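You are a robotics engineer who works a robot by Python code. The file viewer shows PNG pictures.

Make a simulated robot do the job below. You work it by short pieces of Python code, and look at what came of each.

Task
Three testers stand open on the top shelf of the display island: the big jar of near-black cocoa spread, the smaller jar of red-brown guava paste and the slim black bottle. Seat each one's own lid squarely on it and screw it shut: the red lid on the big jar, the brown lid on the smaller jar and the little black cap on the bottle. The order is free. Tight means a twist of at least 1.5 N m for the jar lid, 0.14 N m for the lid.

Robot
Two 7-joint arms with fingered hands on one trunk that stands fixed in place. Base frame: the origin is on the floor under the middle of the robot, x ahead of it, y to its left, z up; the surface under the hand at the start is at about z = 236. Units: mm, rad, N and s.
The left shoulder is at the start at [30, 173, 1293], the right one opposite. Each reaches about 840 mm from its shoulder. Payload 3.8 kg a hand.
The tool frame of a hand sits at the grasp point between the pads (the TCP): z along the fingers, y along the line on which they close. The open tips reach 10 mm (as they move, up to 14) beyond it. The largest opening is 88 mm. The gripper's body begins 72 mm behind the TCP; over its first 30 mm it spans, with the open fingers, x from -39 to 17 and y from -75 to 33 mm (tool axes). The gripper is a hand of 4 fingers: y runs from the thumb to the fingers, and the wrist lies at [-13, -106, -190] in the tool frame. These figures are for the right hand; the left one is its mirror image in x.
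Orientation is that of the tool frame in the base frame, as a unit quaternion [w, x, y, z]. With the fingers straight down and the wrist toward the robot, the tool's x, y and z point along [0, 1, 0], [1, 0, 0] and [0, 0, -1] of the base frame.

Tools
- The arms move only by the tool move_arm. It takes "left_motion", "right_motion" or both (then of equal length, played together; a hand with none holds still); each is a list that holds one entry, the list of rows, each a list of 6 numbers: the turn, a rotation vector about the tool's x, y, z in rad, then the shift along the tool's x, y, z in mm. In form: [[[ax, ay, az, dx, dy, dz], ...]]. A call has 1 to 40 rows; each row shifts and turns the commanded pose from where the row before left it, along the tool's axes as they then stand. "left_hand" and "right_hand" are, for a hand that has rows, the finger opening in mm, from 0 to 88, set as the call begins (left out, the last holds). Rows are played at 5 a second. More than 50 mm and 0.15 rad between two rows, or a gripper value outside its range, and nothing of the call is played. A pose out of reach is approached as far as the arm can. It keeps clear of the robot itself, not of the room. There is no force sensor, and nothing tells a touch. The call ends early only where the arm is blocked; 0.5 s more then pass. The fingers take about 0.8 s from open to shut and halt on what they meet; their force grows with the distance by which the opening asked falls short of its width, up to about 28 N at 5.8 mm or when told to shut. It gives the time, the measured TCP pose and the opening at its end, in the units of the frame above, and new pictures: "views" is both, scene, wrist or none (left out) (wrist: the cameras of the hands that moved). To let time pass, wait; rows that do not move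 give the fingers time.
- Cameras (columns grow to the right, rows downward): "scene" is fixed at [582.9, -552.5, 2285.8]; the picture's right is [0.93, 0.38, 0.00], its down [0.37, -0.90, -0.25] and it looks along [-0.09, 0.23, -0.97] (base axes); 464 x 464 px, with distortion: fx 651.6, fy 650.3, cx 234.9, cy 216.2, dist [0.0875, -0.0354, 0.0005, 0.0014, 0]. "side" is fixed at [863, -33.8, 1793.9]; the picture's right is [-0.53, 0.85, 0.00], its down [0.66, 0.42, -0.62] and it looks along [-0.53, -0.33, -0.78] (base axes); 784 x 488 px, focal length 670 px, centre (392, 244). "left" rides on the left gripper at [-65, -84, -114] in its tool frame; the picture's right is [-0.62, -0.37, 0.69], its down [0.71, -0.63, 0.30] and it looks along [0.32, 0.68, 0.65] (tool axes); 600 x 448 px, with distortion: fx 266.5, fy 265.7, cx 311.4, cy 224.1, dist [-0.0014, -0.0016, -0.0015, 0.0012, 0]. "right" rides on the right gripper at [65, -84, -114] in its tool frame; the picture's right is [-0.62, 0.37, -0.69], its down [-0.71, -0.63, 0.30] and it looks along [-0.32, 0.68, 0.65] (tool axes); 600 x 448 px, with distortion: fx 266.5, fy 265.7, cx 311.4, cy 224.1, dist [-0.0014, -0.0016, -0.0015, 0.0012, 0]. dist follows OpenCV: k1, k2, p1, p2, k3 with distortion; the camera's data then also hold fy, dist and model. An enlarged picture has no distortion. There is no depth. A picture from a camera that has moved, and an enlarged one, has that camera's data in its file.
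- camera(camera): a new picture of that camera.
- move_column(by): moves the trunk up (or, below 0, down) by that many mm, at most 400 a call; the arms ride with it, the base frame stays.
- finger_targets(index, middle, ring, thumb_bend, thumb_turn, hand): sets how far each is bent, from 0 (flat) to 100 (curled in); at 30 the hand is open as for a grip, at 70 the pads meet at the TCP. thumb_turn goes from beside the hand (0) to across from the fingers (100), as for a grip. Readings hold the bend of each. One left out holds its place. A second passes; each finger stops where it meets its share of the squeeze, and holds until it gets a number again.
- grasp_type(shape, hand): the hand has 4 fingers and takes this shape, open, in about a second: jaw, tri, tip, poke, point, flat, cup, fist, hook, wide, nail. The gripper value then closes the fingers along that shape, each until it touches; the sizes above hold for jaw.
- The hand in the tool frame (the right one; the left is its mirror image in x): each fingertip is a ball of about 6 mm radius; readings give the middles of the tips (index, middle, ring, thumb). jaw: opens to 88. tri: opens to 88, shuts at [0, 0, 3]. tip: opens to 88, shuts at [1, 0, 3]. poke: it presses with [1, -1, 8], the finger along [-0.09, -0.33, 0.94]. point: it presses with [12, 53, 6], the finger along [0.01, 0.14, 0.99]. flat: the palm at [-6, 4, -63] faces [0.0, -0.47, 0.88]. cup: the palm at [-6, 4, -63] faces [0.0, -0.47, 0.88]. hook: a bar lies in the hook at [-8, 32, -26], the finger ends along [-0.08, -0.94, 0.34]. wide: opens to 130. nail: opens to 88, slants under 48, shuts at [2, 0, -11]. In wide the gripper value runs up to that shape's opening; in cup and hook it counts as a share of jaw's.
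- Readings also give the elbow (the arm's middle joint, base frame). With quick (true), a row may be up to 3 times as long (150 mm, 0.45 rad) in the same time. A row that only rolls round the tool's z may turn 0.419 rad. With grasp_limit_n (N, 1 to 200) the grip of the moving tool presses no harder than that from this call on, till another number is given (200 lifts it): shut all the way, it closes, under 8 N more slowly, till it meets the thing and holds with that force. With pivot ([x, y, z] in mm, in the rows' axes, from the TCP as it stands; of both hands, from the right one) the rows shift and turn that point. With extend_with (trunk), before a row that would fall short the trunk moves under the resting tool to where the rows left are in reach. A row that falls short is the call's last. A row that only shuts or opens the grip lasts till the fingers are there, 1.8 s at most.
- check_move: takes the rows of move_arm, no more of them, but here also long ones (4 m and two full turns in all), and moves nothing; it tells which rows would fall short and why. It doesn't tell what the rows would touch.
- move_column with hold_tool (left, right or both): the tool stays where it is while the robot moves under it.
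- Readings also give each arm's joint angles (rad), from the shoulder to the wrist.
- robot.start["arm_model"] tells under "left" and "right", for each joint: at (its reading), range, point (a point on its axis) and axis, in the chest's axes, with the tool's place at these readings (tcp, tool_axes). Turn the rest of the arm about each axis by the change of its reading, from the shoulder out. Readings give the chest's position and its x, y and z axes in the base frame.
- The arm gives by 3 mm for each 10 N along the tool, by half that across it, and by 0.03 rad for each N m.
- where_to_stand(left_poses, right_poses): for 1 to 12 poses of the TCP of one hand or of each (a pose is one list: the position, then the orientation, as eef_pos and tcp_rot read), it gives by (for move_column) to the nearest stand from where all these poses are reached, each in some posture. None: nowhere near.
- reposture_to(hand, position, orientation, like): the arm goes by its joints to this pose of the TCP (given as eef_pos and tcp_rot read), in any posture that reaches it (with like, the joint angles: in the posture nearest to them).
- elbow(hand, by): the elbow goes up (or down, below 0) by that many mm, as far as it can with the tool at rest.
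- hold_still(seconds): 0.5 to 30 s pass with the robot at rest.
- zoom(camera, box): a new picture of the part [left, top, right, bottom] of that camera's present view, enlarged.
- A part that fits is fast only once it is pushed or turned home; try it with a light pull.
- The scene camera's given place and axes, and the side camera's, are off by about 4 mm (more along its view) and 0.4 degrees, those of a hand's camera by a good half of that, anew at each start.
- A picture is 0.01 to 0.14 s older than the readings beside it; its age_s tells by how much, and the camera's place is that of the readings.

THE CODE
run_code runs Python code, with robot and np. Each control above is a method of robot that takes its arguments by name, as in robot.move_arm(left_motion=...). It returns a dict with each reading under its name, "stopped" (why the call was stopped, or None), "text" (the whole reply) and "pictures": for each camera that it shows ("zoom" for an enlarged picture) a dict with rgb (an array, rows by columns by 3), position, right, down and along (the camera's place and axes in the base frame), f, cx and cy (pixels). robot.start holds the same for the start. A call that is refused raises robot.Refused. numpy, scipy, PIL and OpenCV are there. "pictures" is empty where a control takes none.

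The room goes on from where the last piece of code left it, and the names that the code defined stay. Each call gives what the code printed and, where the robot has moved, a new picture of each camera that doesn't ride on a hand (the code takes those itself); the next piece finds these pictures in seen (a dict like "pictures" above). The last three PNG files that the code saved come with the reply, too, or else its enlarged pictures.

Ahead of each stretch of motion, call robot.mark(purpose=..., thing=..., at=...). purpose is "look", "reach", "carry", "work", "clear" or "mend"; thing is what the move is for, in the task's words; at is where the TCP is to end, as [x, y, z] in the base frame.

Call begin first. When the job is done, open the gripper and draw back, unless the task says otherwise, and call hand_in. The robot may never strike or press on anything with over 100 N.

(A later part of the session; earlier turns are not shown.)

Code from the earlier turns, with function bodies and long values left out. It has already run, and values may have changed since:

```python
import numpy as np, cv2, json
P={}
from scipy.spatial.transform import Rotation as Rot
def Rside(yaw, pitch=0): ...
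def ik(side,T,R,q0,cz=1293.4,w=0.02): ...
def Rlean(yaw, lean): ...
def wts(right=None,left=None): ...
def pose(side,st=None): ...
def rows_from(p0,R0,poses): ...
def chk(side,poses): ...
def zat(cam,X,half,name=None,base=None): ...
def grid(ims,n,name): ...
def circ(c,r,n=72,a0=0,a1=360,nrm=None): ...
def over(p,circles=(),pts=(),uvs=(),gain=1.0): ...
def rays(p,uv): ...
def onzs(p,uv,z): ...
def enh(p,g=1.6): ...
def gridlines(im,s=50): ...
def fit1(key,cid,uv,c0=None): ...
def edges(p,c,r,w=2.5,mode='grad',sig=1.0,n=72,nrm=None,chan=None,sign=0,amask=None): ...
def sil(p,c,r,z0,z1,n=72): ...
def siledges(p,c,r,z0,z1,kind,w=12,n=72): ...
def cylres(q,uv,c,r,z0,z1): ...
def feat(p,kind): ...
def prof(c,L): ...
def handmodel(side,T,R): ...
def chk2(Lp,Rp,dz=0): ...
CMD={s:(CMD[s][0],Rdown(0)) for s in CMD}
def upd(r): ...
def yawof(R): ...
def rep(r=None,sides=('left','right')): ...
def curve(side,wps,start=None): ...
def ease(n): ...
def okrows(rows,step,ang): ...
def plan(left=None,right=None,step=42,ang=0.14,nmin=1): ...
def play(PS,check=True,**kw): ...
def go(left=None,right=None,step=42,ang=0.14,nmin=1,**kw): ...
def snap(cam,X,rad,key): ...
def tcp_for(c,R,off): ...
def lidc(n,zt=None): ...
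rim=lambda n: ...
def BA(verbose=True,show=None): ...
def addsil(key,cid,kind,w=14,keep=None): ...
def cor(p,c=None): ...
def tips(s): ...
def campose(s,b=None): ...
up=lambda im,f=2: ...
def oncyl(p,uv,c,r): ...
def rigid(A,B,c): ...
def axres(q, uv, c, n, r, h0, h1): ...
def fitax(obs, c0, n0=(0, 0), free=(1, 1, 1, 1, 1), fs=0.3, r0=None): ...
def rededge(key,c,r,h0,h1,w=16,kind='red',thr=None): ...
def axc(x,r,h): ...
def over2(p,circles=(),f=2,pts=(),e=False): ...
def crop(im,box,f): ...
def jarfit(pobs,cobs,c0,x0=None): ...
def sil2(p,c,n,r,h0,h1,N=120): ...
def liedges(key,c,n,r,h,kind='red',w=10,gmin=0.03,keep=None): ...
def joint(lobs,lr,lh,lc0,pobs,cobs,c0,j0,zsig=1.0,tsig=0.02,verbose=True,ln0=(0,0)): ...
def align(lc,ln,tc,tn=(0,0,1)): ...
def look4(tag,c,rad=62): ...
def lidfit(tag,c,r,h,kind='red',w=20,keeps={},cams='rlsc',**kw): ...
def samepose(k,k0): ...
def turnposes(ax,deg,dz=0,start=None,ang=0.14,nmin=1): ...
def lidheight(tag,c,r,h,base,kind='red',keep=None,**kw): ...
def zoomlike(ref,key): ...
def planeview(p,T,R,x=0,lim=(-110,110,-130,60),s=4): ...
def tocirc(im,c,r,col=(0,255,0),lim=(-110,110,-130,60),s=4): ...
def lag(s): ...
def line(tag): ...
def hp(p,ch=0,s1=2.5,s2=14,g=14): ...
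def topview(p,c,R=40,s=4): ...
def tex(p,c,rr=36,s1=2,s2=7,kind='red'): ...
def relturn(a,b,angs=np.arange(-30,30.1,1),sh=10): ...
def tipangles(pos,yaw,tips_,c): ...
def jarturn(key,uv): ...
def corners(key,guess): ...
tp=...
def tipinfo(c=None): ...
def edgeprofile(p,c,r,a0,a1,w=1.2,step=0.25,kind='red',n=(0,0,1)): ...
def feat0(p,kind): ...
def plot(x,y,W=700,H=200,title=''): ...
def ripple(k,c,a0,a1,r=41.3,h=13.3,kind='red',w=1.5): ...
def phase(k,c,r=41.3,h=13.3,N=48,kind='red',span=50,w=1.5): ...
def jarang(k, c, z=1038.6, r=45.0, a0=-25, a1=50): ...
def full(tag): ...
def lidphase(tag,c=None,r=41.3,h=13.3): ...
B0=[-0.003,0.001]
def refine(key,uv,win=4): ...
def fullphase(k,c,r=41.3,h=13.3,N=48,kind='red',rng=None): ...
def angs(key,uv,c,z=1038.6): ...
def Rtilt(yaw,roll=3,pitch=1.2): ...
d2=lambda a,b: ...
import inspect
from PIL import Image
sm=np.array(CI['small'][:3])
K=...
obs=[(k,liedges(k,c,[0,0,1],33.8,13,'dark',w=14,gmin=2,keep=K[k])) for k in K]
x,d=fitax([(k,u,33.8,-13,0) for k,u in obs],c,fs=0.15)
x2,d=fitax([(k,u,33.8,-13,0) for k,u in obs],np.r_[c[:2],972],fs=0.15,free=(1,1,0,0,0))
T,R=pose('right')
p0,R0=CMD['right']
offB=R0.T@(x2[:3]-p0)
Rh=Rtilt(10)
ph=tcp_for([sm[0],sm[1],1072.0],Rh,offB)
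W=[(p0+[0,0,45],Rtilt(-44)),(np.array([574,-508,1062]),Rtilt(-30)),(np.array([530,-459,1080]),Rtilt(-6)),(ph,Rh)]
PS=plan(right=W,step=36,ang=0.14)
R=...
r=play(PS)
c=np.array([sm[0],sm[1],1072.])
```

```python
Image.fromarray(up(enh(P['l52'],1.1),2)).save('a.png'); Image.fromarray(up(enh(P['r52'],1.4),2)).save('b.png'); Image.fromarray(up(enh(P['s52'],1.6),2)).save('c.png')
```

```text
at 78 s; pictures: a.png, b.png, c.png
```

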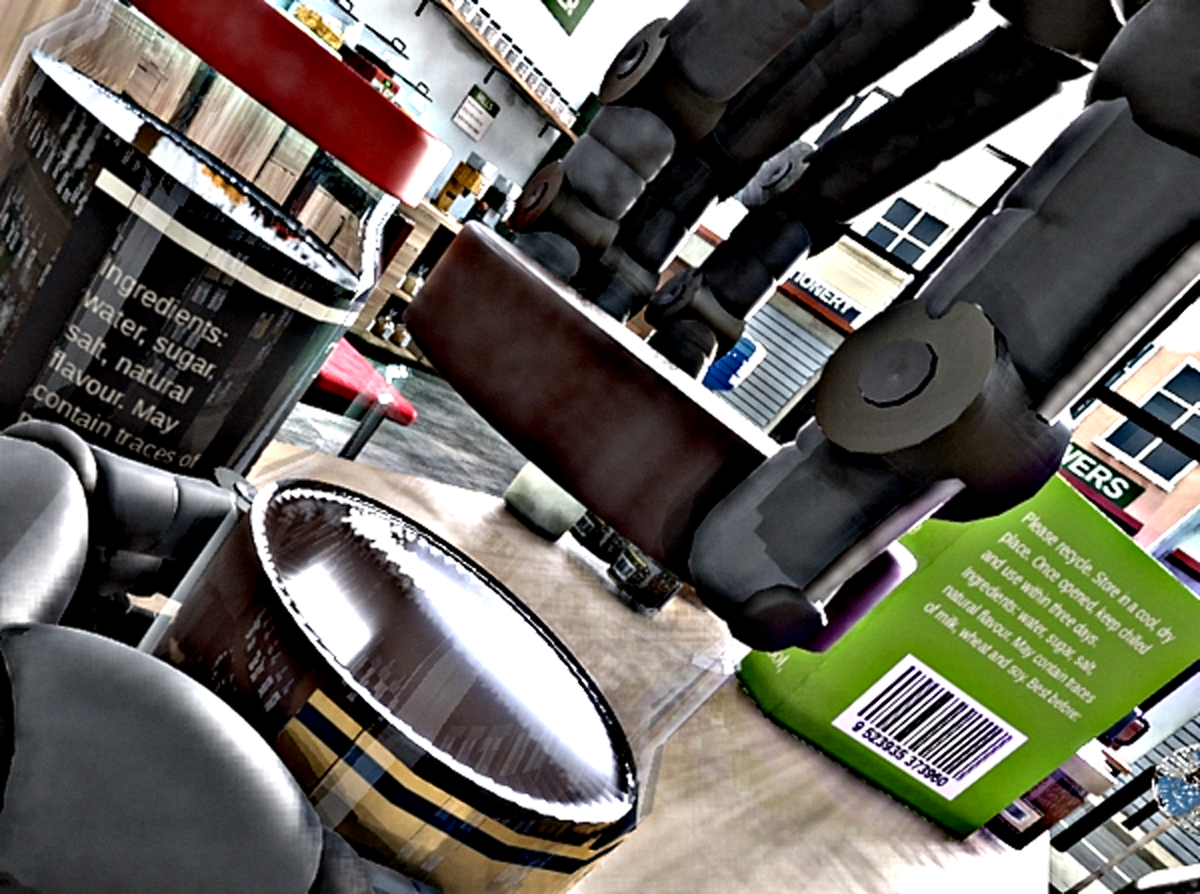

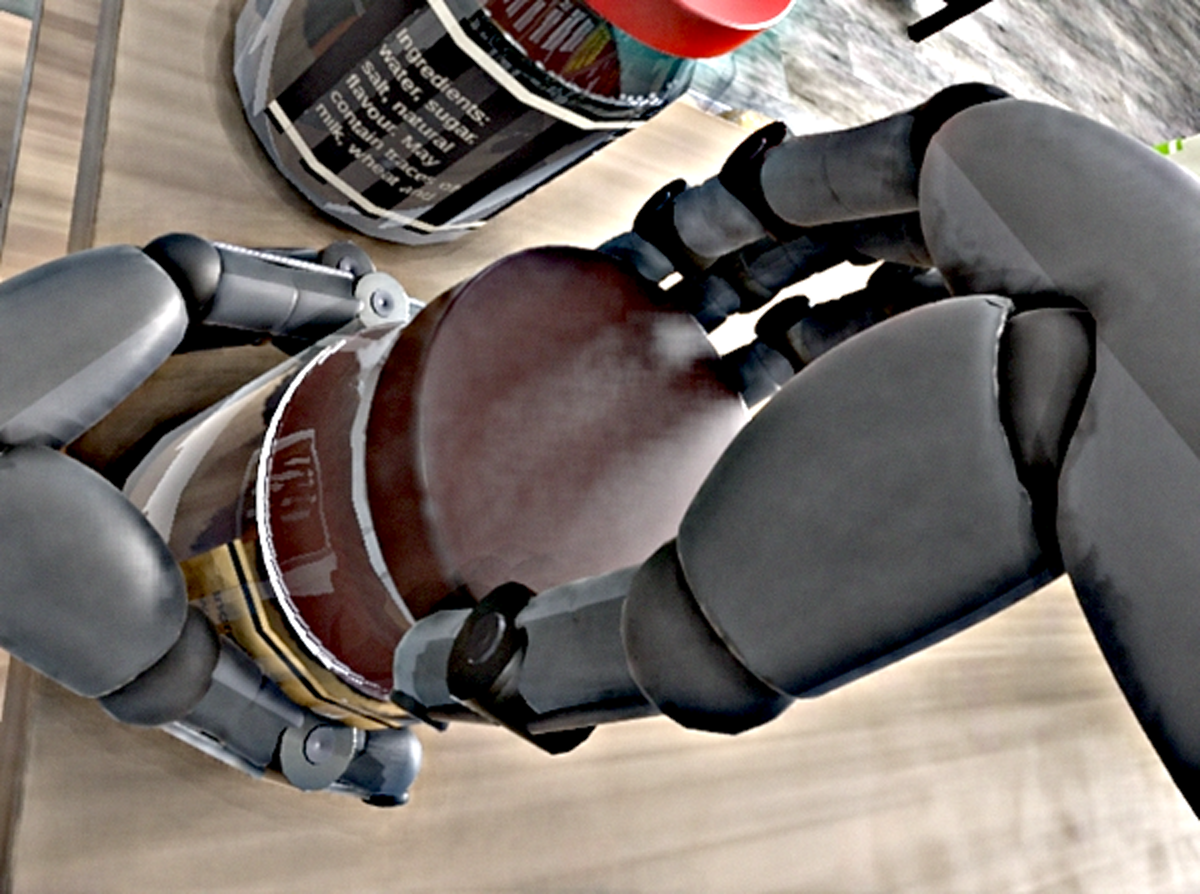

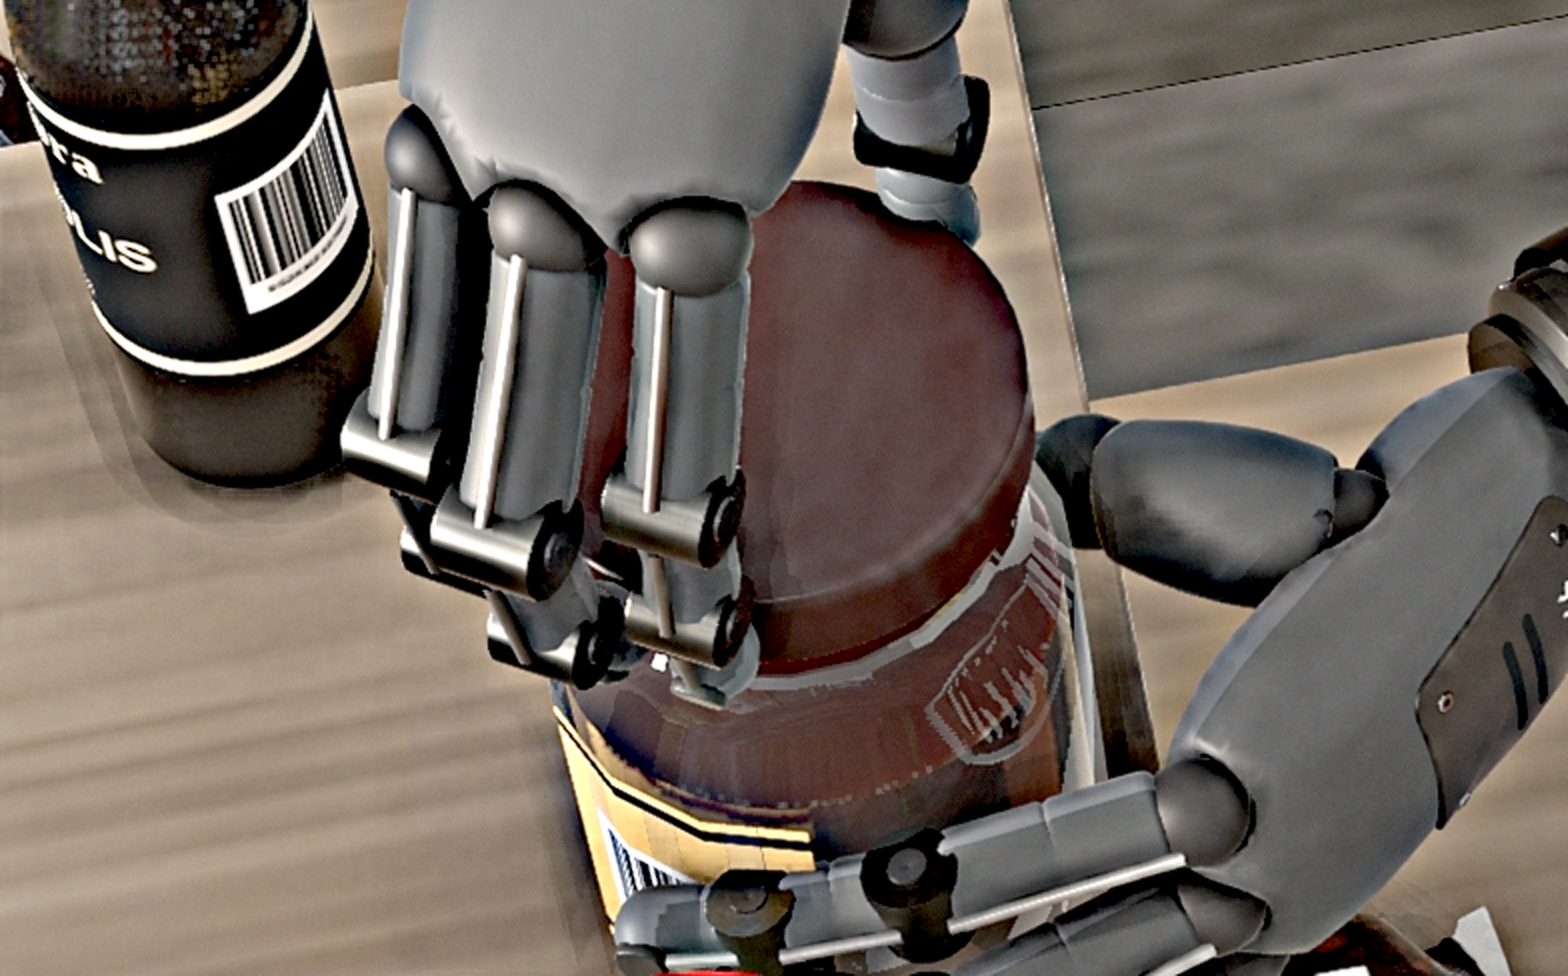

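```python
A=lambda L:np.array(L,float)/2+0.0
pl=A([(252,520),(262,495),(290,481),(340,487),(400,514),(460,553),(520,602),(570,655),(610,712),(632,765),(635,800),(615,822),(570,820),(500,795),(430,752),(360,695),(300,625),(265,565)])
pr=A([(340,338),(305,365),(275,412),(260,470),(258,530),(272,590),(305,645),(345,680),(385,697)])
ps=A([(660,778),(740,803),(810,805),(880,790),(930,770)])
rr=A([(378,350),(362,400),(357,450),(360,510),(375,570),(400,610)])
rs=A([(775,683),(850,675),(920,637),(970,590),(1005,555)])
ll=A([(405,320),(440,370),(500,438),(560,487),(620,537),(680,582),(412,303),(440,262),(462,232),(912,562),(870,605),(830,645),(480,224),(560,278),(660,355),(770,438)])
lr=A([(600,250),(550,246),(500,260),(460,285),(420,320),(390,360),(372,410),(366,460),(370,520),(385,575),(410,615),(705,335),(720,360),(745,405)])
ls=A([(800,181),(850,190),(975,252),(1005,300),(1025,360),(1033,420),(1030,480),(1010,535),(970,582),(920,620),(860,648),(800,662),(765,665)])
# paste model from the ungripped pictures
Image.fromarray(up(enh(P['l50'],1.1),2)).save('a.png'); Image.fromarray(up(enh(P['s50'],1.6),2)).save('b.png'); Image.fromarray(up(enh(P['s51'],1.6),2)).save('c.png')
x,d=fitax([('l52',pl,31,0,0),('r52',pr,31,0,0),('s52',ps,31,0,0)],[sm[0],sm[1],1025],r0=31,free=(1,1,1,0,0)); print(x,d)
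x,d=fitax([('l52',ll,33.8,-13,0),('r52',lr,33.8,-13,0),('s52',ls,33.8,-13,0)],c); print(x,d)
x,d=fitax([('r52',rr,29.8,0,0),('s52',rs,29.8,0,0)],sm,free=(1,1,0,0,0)); print(x,d)
```

```text
[ 493.49 -424.01 1026.86    0.      0.      2.4 ] [('l52', 0.09, 0.03), ('r52', 0.67, -0.07), ('s52', 0.11, -0.11)]
[ 493.04 -425.53 1072.34   -1.98    1.82    0.  ] [('l52', 0.31, 0.14), ('r52', 0.38, -0.2), ('s52', 0.45, 0.45)]
[ 493.8  -424.19 1049.94    0.      0.      0.  ] [('r52', 0.47, -0.01), ('s52', 0.44, -0.36)]
at 78 s; pictures: a.png, b.png, c.png
```

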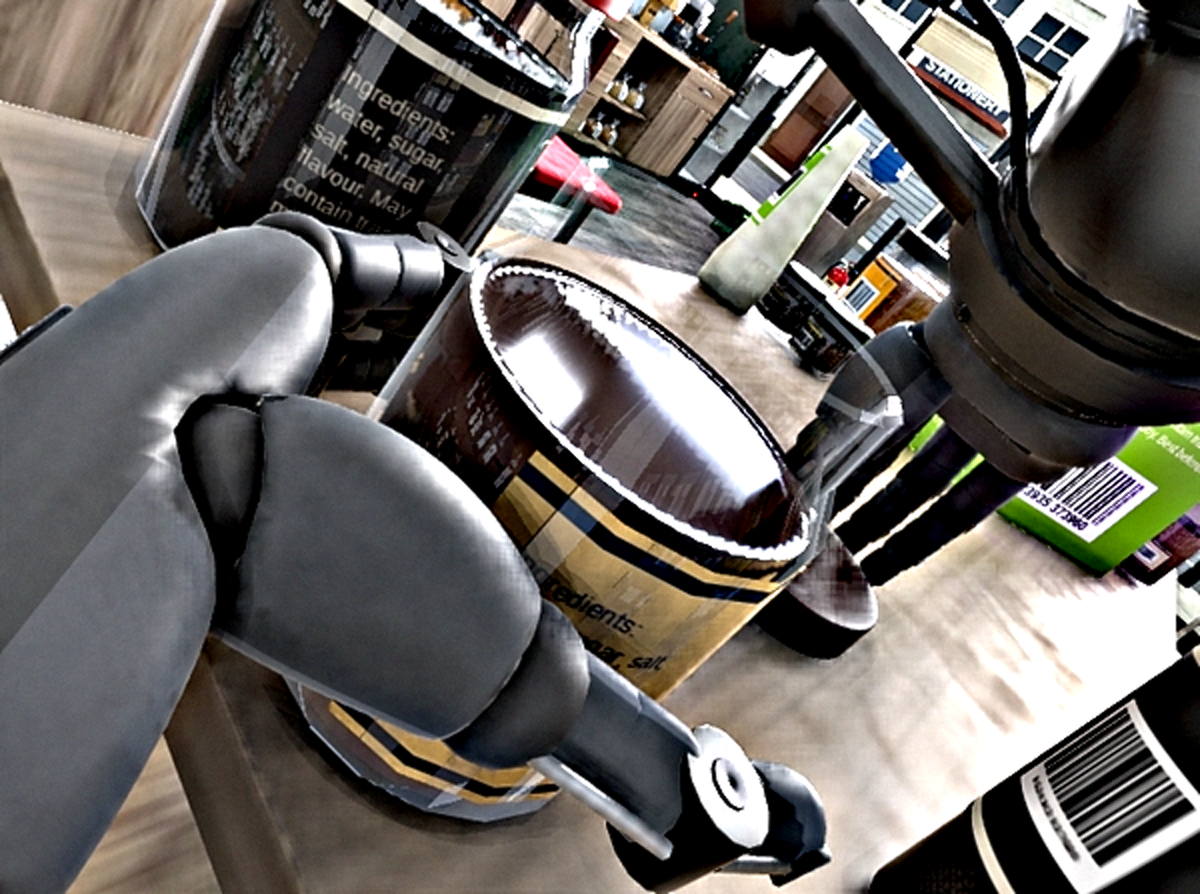

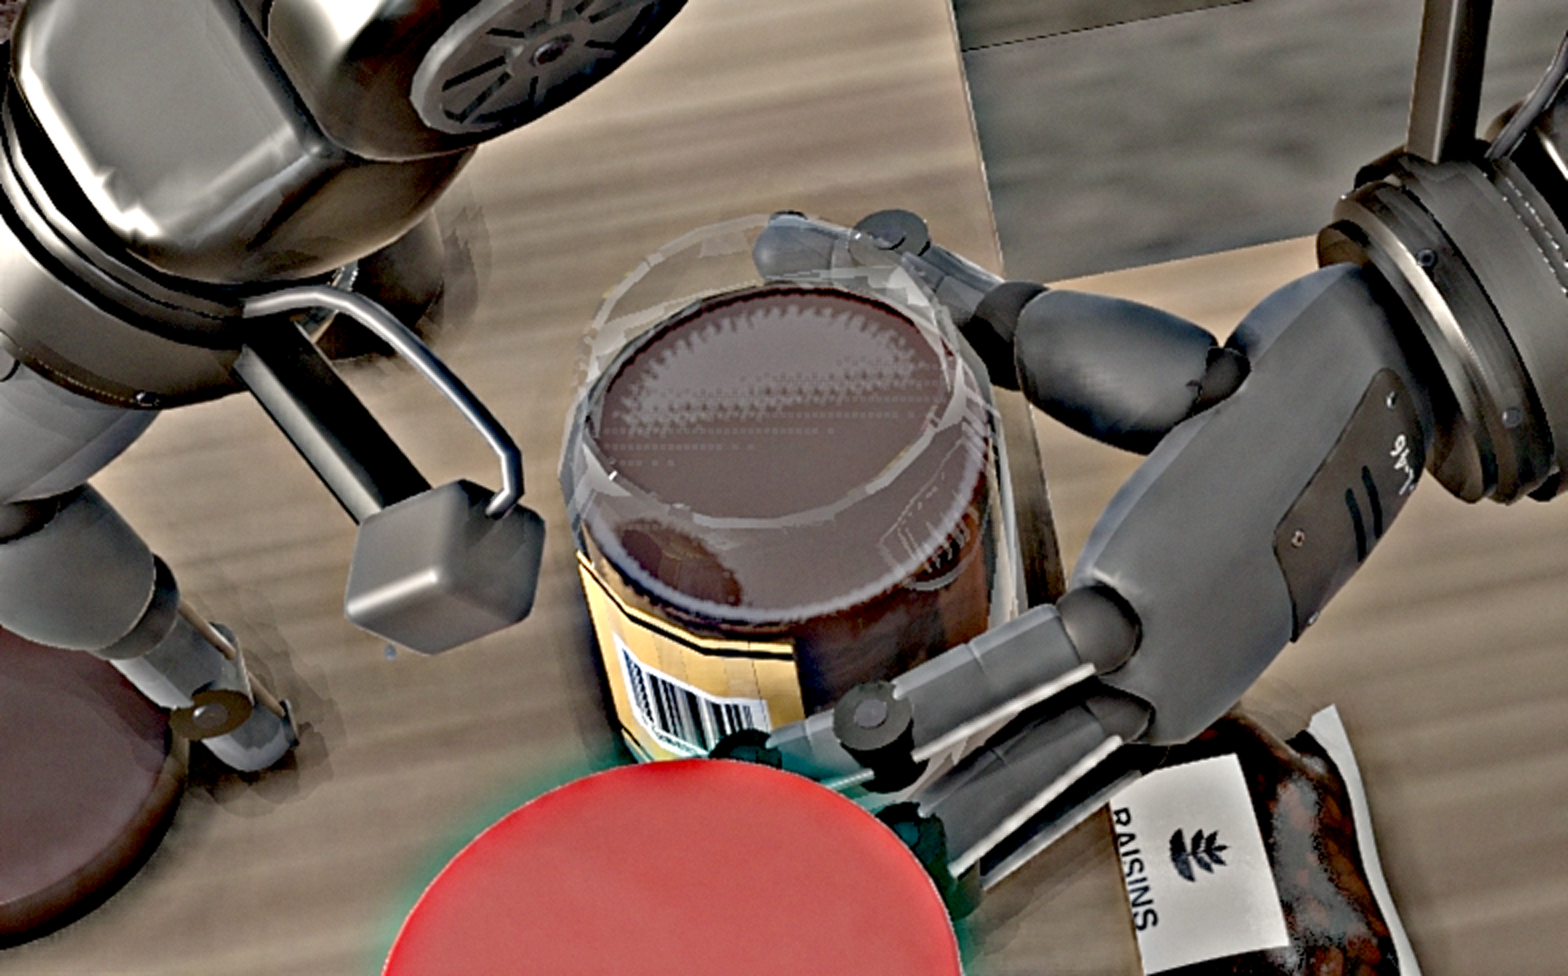

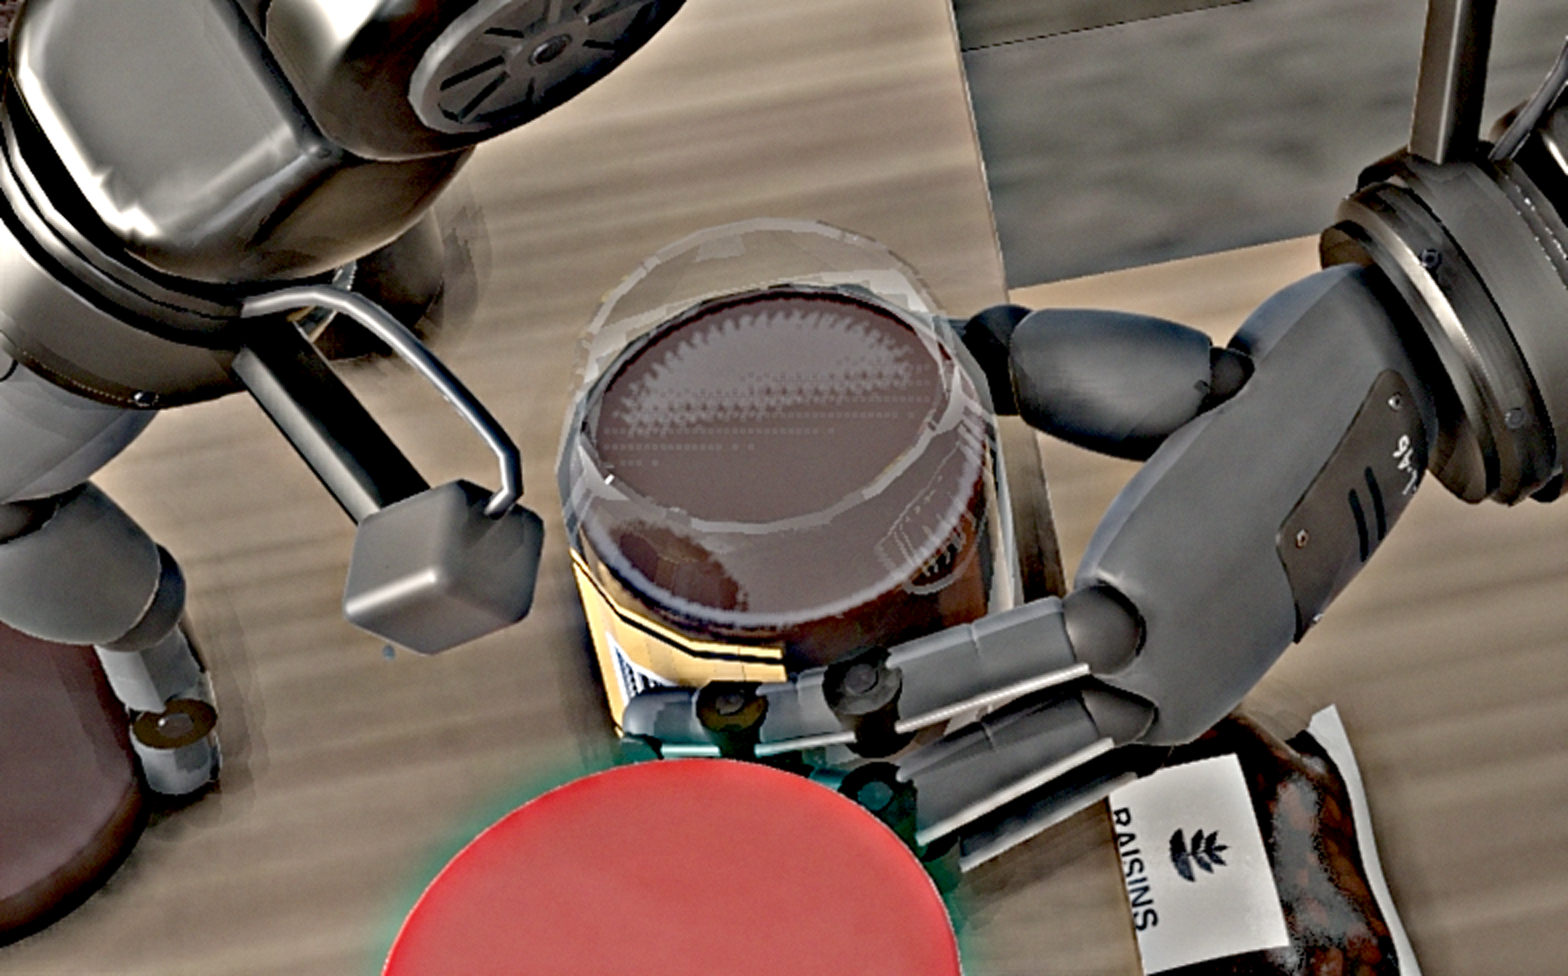

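```python
cobs=[('l52',pl,33.4,-23.1,-23.1),('r52',pr,33.4,-23.1,-23.1),('s52',ps,33.4,-23.1,-23.1),('r52',rr,29.8,0,0),('s52',rs,29.8,0,0)]
jc,jR,lc,ln=joint([('l52',ll),('r52',lr),('s52',ls)],33.8,13,c,[],cobs,sm,sm,tsig=0.008)
grid([over(P[k+'52'],[(lc,33.8,ln),(lc-13*ln,33.8,ln),(jc,29.8),(jc-[0,0,23.1],33.4)],gain=1.5) for k in 'rlsc'],2,'g1.png')
pn,Rn=align(lc,ln,jc+[0,0,22]); print(pn-CMD['right'][0],Rot.from_matrix(Rn@CMD['right'][1].T).as_rotvec())
```

```text
rim [ 493.  -423.4 1050. ] axis [ 0.    -0.006  1.   ] turn 0.8
lid top [ 492.8 -425.2 1072. ] axis [-0.02   0.015  1.   ] lid bottom - rim [ 0.1 -2.   9. ]
views [-0.7 -0.4  0.1 -0.1 -0.4 -0.  -0.6  0.1 -1.  -0.4  0.  -0.5]
[('l52', 0.2), ('r52', 0.4), ('s52', 0.7), ('r52', 0.8), ('s52', 0.5), ('l52', 0.4), ('r52', 0.8), ('s52', 0.5)]
[0.07975425 1.85301853 0.09406281] [1.48270460e-02 1.98042412e-02 1.07211426e-17]
at 78 s; pictures: g1.png
```

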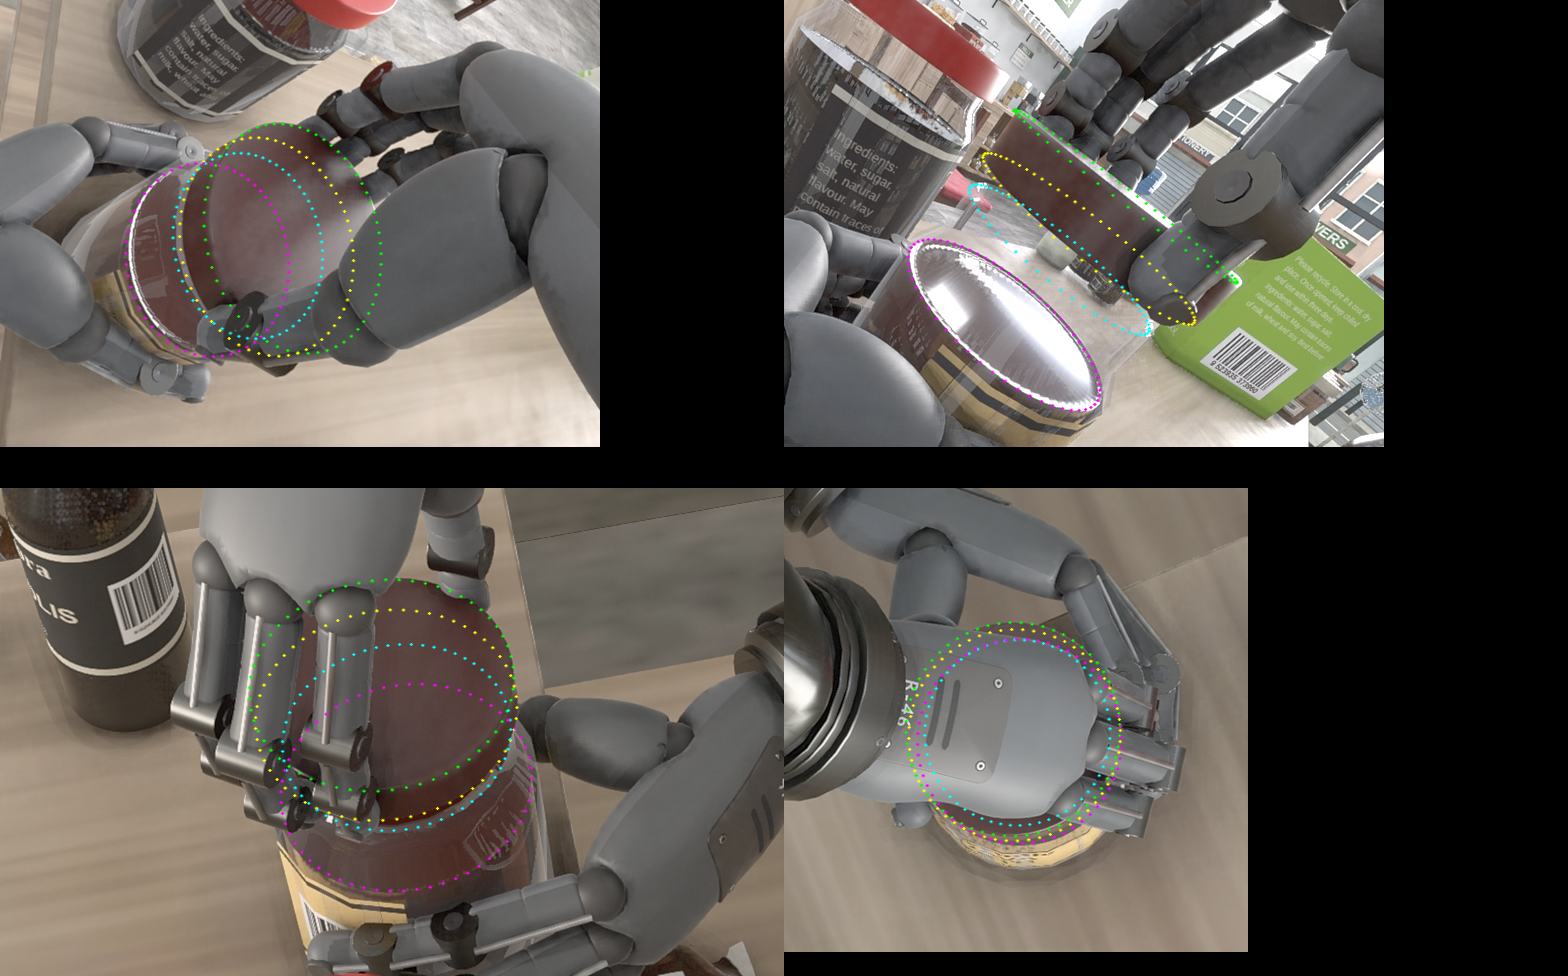

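```python
jt=np.array([493.2,-423.6,1050.0])
p1,R1=align(lc,ln,jt+[0,0,17.5]); p2,_=align(lc,ln,jt+[0,0,4.0])
robot.mark(purpose='carry',thing='brown lid: set it level on the smaller jar',at=[float(v) for v in p2])
r=play({'right':[(p1,R1),(p1+[0,0,-4],R1),(p1+[0,0,-8],R1),(p2+[0,0,2],R1),(p2,R1)]}); rep(r)
AX=jt+[0,0,4.0]; look4('53',AX,55); full('set')
grid([over(P[k+'53'],[(AX,33.8),(AX-[0,0,13],33.8),(jt-[0,0,23.1],33.4)],gain=1.5) for k in 'rlsc'],2,'g1.png')
```

```text
t 79.5 stopped: None
left [ 499.4 -433.1 1004.4] err [1.  1.2 0.2] rot err(base) [-0.0019  0.0006  0.0028] w 71.6 bend [37.0, 43.0, 42.0, 36.0, 99.0]
   tips [[-3.7, 41.1, 3.8], [9.0, 36.1, 4.1], [23.3, 36.6, -0.8], [-0.2, -38.6, 4.1]] q [-1.115, 1.723, -0.318, 0.92, 0.939, -0.82, 1.023] elbow [175.8, -116.9, 1182.1]
right [ 493.9 -417.2 1051.9] err [2.2 0.5 1.8] rot err(base) [-0.0008 -0.0036 -0.0006] w 62.1 bend [43.0, 42.0, 46.0, 45.0, 99.0]
   tips [[5.6, 35.8, 4.4], [-9.2, 37.3, 3.2], [-22.7, 32.8, 0.4], [1.1, -36.3, 2.5]] q [0.991, 0.445, 0.531, 1.67, 0.0, 0.468, -0.841] elbow [135.9, -388.9, 1378.7]
chest [0.7, -1.1, 1162.2]
set R [2.2 0.5 1.8] [-0.001 -0.004 -0.001] L [1.  1.2 0.2] [-0.002  0.001  0.003] | Nm R 0.08 L -0.06 [43.0, 42.0, 46.0, 45.0, 99.0] [37.0, 43.0, 42.0, 36.0, 99.0]
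     err tool [ 0.3  2.3 -1.8] tips [[5.6, 35.8, 4.4], [-9.2, 37.3, 3.2], [-22.7, 32.8, 0.4], [1.1, -36.3, 2.5]]
    tips ang [ 28.   6. -16. 178.] rad [39.5 39.2 38.3 35.3] z [1048.2 1048.3 1050.2 1049.2] lid in tool [-6.  -1.8 -2.5] w 62.1 chest z 1162.2
at 79 s; pictures: scene, side, g1.png
```

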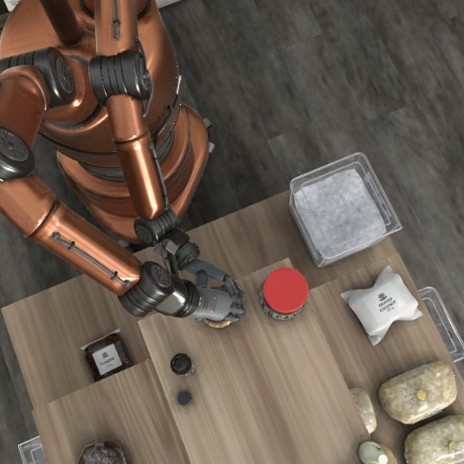

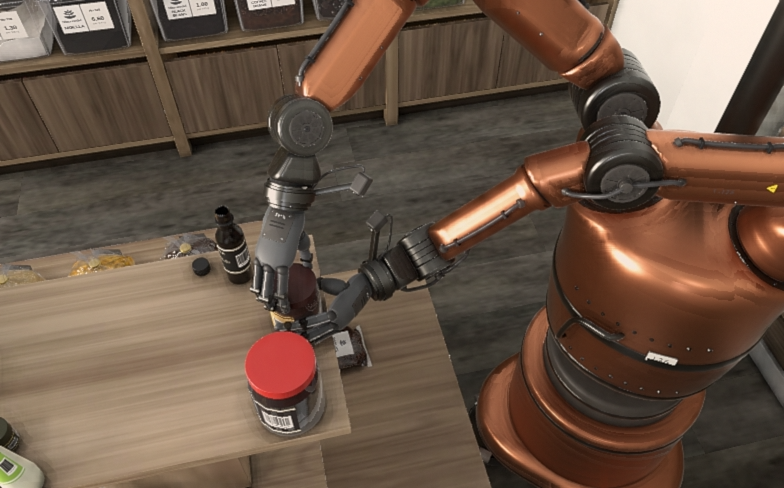

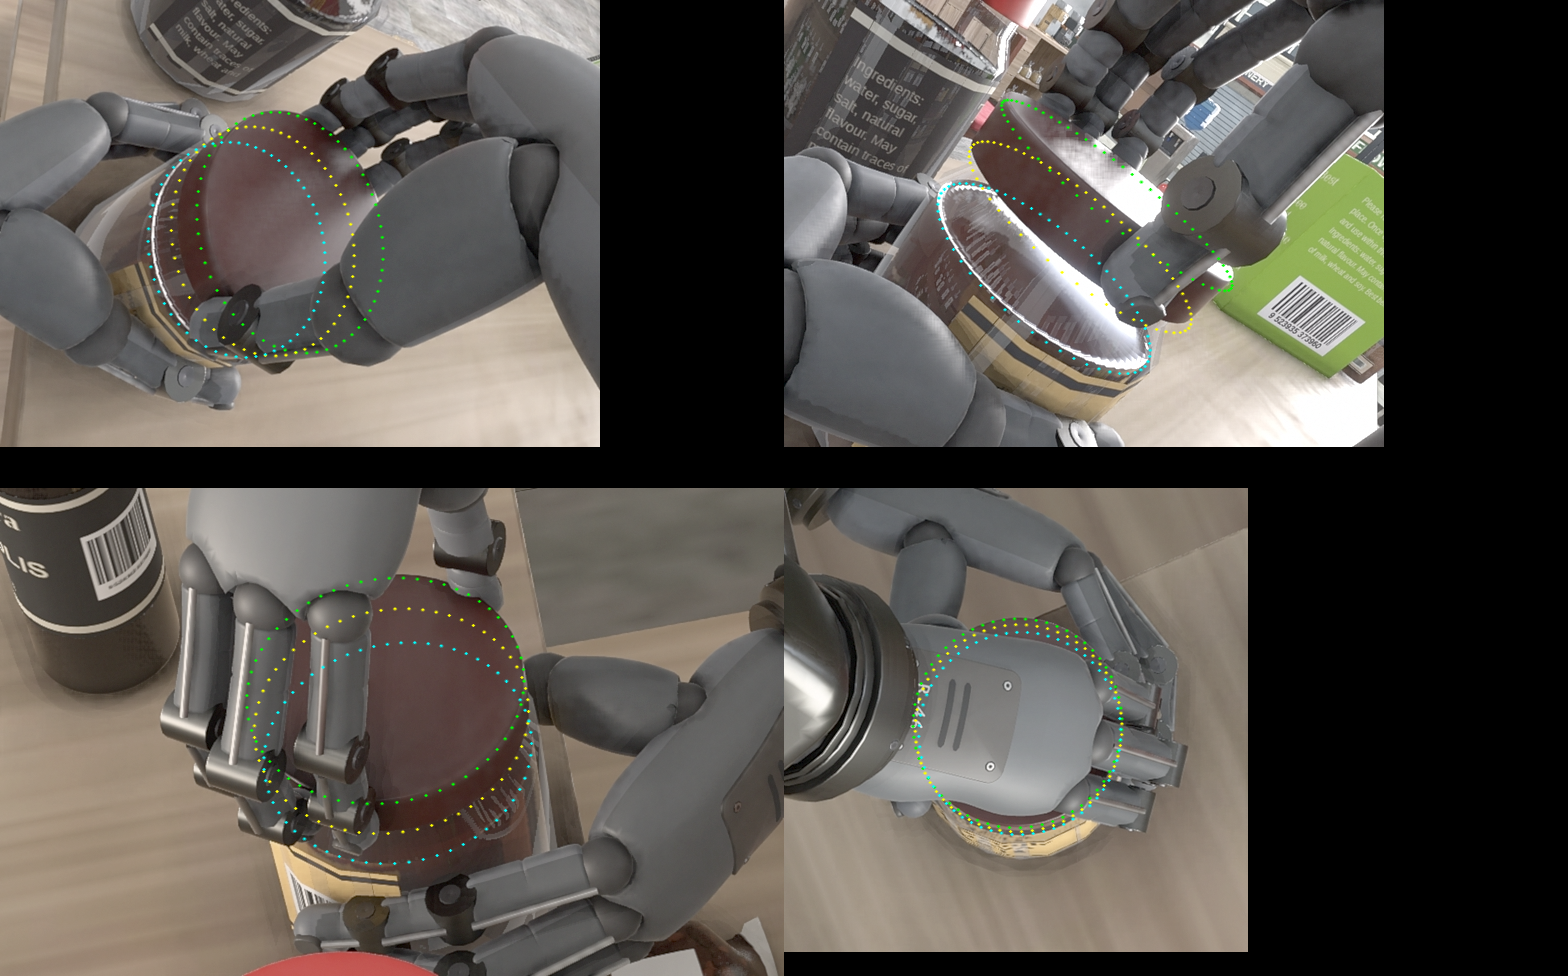

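```python
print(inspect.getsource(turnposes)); print(B0)
AX=np.array([493.3,-423.6,1054.0])
tp=turnposes(AX,-40,-2.5,4)
robot.mark(purpose='work',thing='brown lid: screw it shut',at=[float(v) for v in tp[-1][0]])
r=play({'right':tp}); full('-40')
look4('54',AX,55)
grid([over(P[k+'54'],[(AX,33.8),(AX-[0,0,13],33.8),(jt-[0,0,23.1],33.4)],gain=1.5) for k in 'rlsc'],2,'g1.png')
```

```text
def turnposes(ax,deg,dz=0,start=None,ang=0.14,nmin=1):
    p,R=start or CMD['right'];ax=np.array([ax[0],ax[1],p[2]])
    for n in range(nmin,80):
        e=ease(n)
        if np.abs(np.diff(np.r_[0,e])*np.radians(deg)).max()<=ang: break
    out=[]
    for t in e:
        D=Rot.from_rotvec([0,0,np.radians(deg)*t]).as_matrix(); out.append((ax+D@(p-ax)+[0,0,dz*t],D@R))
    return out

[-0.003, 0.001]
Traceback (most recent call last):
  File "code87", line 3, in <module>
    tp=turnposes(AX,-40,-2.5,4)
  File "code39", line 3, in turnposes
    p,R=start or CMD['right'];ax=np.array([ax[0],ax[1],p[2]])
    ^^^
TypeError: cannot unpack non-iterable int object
at 79 s; pictures: none, as the robot has not moved
```

```python
B0=[-0.001,0.002]
tp=turnposes(AX,-40,-2.5,nmin=4); print(len(tp))
robot.mark(purpose='work',thing='brown lid: screw it shut',at=[float(v) for v in tp[-1][0]])
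r=play({'right':tp}); full('-40')
look4('54',AX,55)
grid([over(P[k+'54'],[(AX,33.8),(AX-[0,0,13],33.8),(jt-[0,0,23.1],33.4)],gain=1.5) for k in 'rlsc'],2,'g1.png')
```

```text
7
-40 R [-0.5  1.5  4.6] [-0.003 -0.005 -0.001] L [0.7 1.4 0.3] [-0.004  0.003 -0.   ] | Nm R 0.01 L 0.08 [43.0, 42.0, 46.0, 45.0, 99.0] [37.0, 43.0, 42.0, 36.0, 99.0]
     err tool [ 1.3 -1.2 -4.5] tips [[5.6, 35.8, 4.4], [-9.2, 37.3, 3.2], [-22.7, 32.8, 0.4], [0.6, -37.3, 3.4]]
    tips ang [ -9. -33. -57. 138.] rad [36.4 35.6 34.7 39.8] z [1048.6 1048.8 1050.6 1048.5] lid in tool [-6.9  1.8 -2.3] w 61.8 chest z 1162.2
at 81 s; pictures: scene, side, g1.png
```

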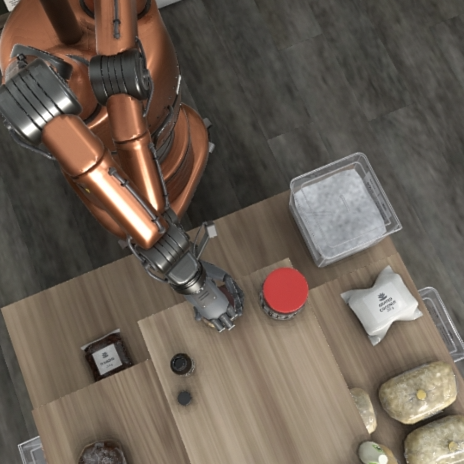

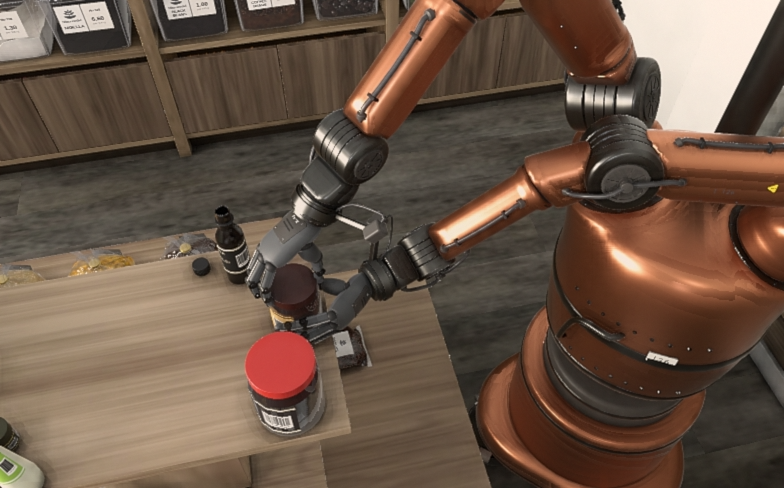

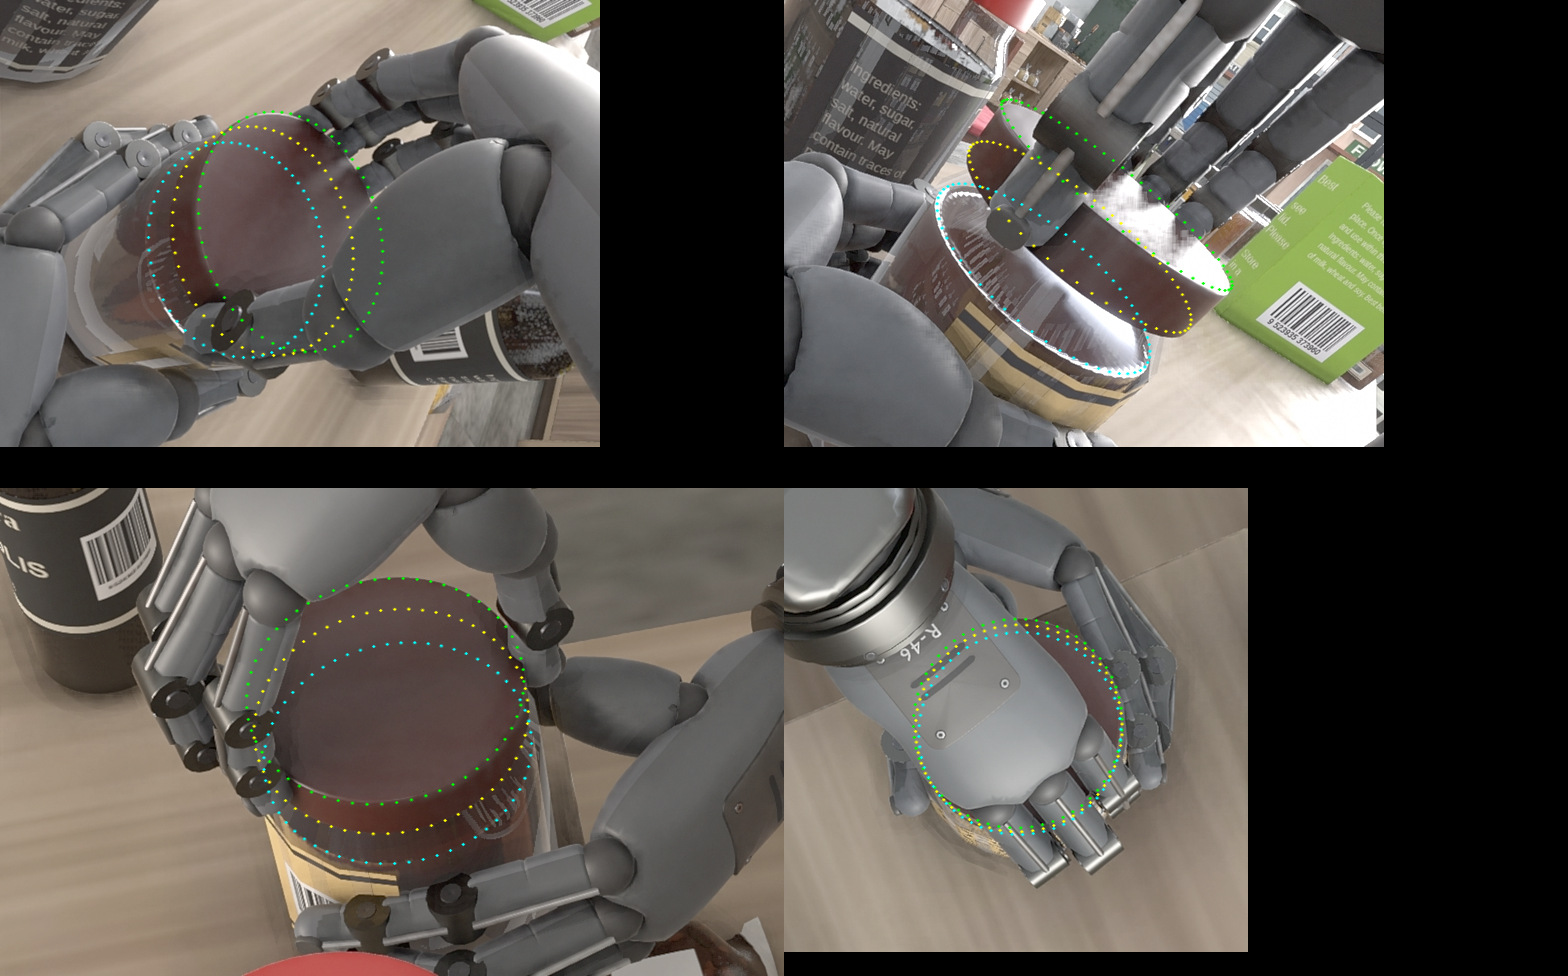

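```python
def stroke(deg,dz=0,sx=0,ang=0.14):
    n=int(np.ceil(abs(np.radians(deg))/ang)); p,R=CMD['right'];ax=np.array([AX[0],AX[1],p[2]]);out=[]
    for t in np.arange(1,n+1)/n:
        D=Rot.from_rotvec([0,0,np.radians(deg)*t]).as_matrix(); out.append((ax+D@(p-ax)+[0,0,dz*t]+D@R@np.array([sx*t,0,0]),D@R))
    return play({'right':out})
for i in range(5):
    r=stroke(-15,-0.2); a,b,el=line('yaw %.0f'%yawof(CMD['right'][1]))
    if max(a,b)>0.28 or r['stopped']: break
full('now')
look4('55',AX,55)
grid([over(P[k+'55'],[(AX,33.8),(AX-[0,0,13],33.8),(jt-[0,0,23.1],33.4)],gain=1.5) for k in 'rlsc'],2,'g1.png')
```

```text
yaw -45 R [ 0.8 -0.7  4.8] [-0.006 -0.004  0.004] L [0.7 1.4 0.3] [-0.006  0.002 -0.001] | Nm R 0.17 L 0.12 [43.0, 42.0, 46.0, 45.0, 99.0] [37.0, 43.0, 42.0, 36.0, 99.0]
yaw -60 R [0.1 0.1 4.6] [-0.005 -0.006 -0.   ] L [0.7 1.3 0.4] [-0.006  0.002 -0.001] | Nm R 0.03 L 0.12 [43.0, 42.0, 46.0, 45.0, 99.0] [37.0, 43.0, 42.0, 36.0, 99.0]
yaw -75 R [ 1.1 -0.6  4.3] [-0.003 -0.006  0.004] L [0.8 1.1 0.1] [-0.004  0.    -0.002] | Nm R 0.18 L 0.12 [43.0, 42.0, 45.0, 46.0, 100.0] [37.0, 43.0, 42.0, 36.0, 99.0]
yaw -90 R [ 1.5 -0.7  4.1] [-0.005 -0.002  0.017] L [0.9 0.9 0. ] [-0.006  0.003 -0.008] | Nm R 0.60 L 0.35 [43.0, 41.0, 44.0, 44.0, 100.0] [37.0, 43.0, 42.0, 36.0, 99.0]
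now R [ 1.5 -0.7  4.1] [-0.005 -0.002  0.017] L [0.9 0.9 0. ] [-0.006  0.003 -0.008] | Nm R 0.60 L 0.35 [43.0, 41.0, 44.0, 44.0, 100.0] [37.0, 43.0, 42.0, 36.0, 99.0]
     err tool [ 1.8  0.7 -4. ] tips [[5.7, 34.7, 3.9], [-8.4, 38.1, 3.4], [-22.2, 35.3, 0.0], [-5.2, -37.0, 3.6]]
    tips ang [ -68.  -90. -111.   87.] rad [37.5 38.4 38.4 36.8] z [1047.7 1047.2 1049.6 1046.6] lid in tool [-7.4 -0.2 -3.6] w 62.4 chest z 1164.1
at 85 s; pictures: scene, side, g1.png
```

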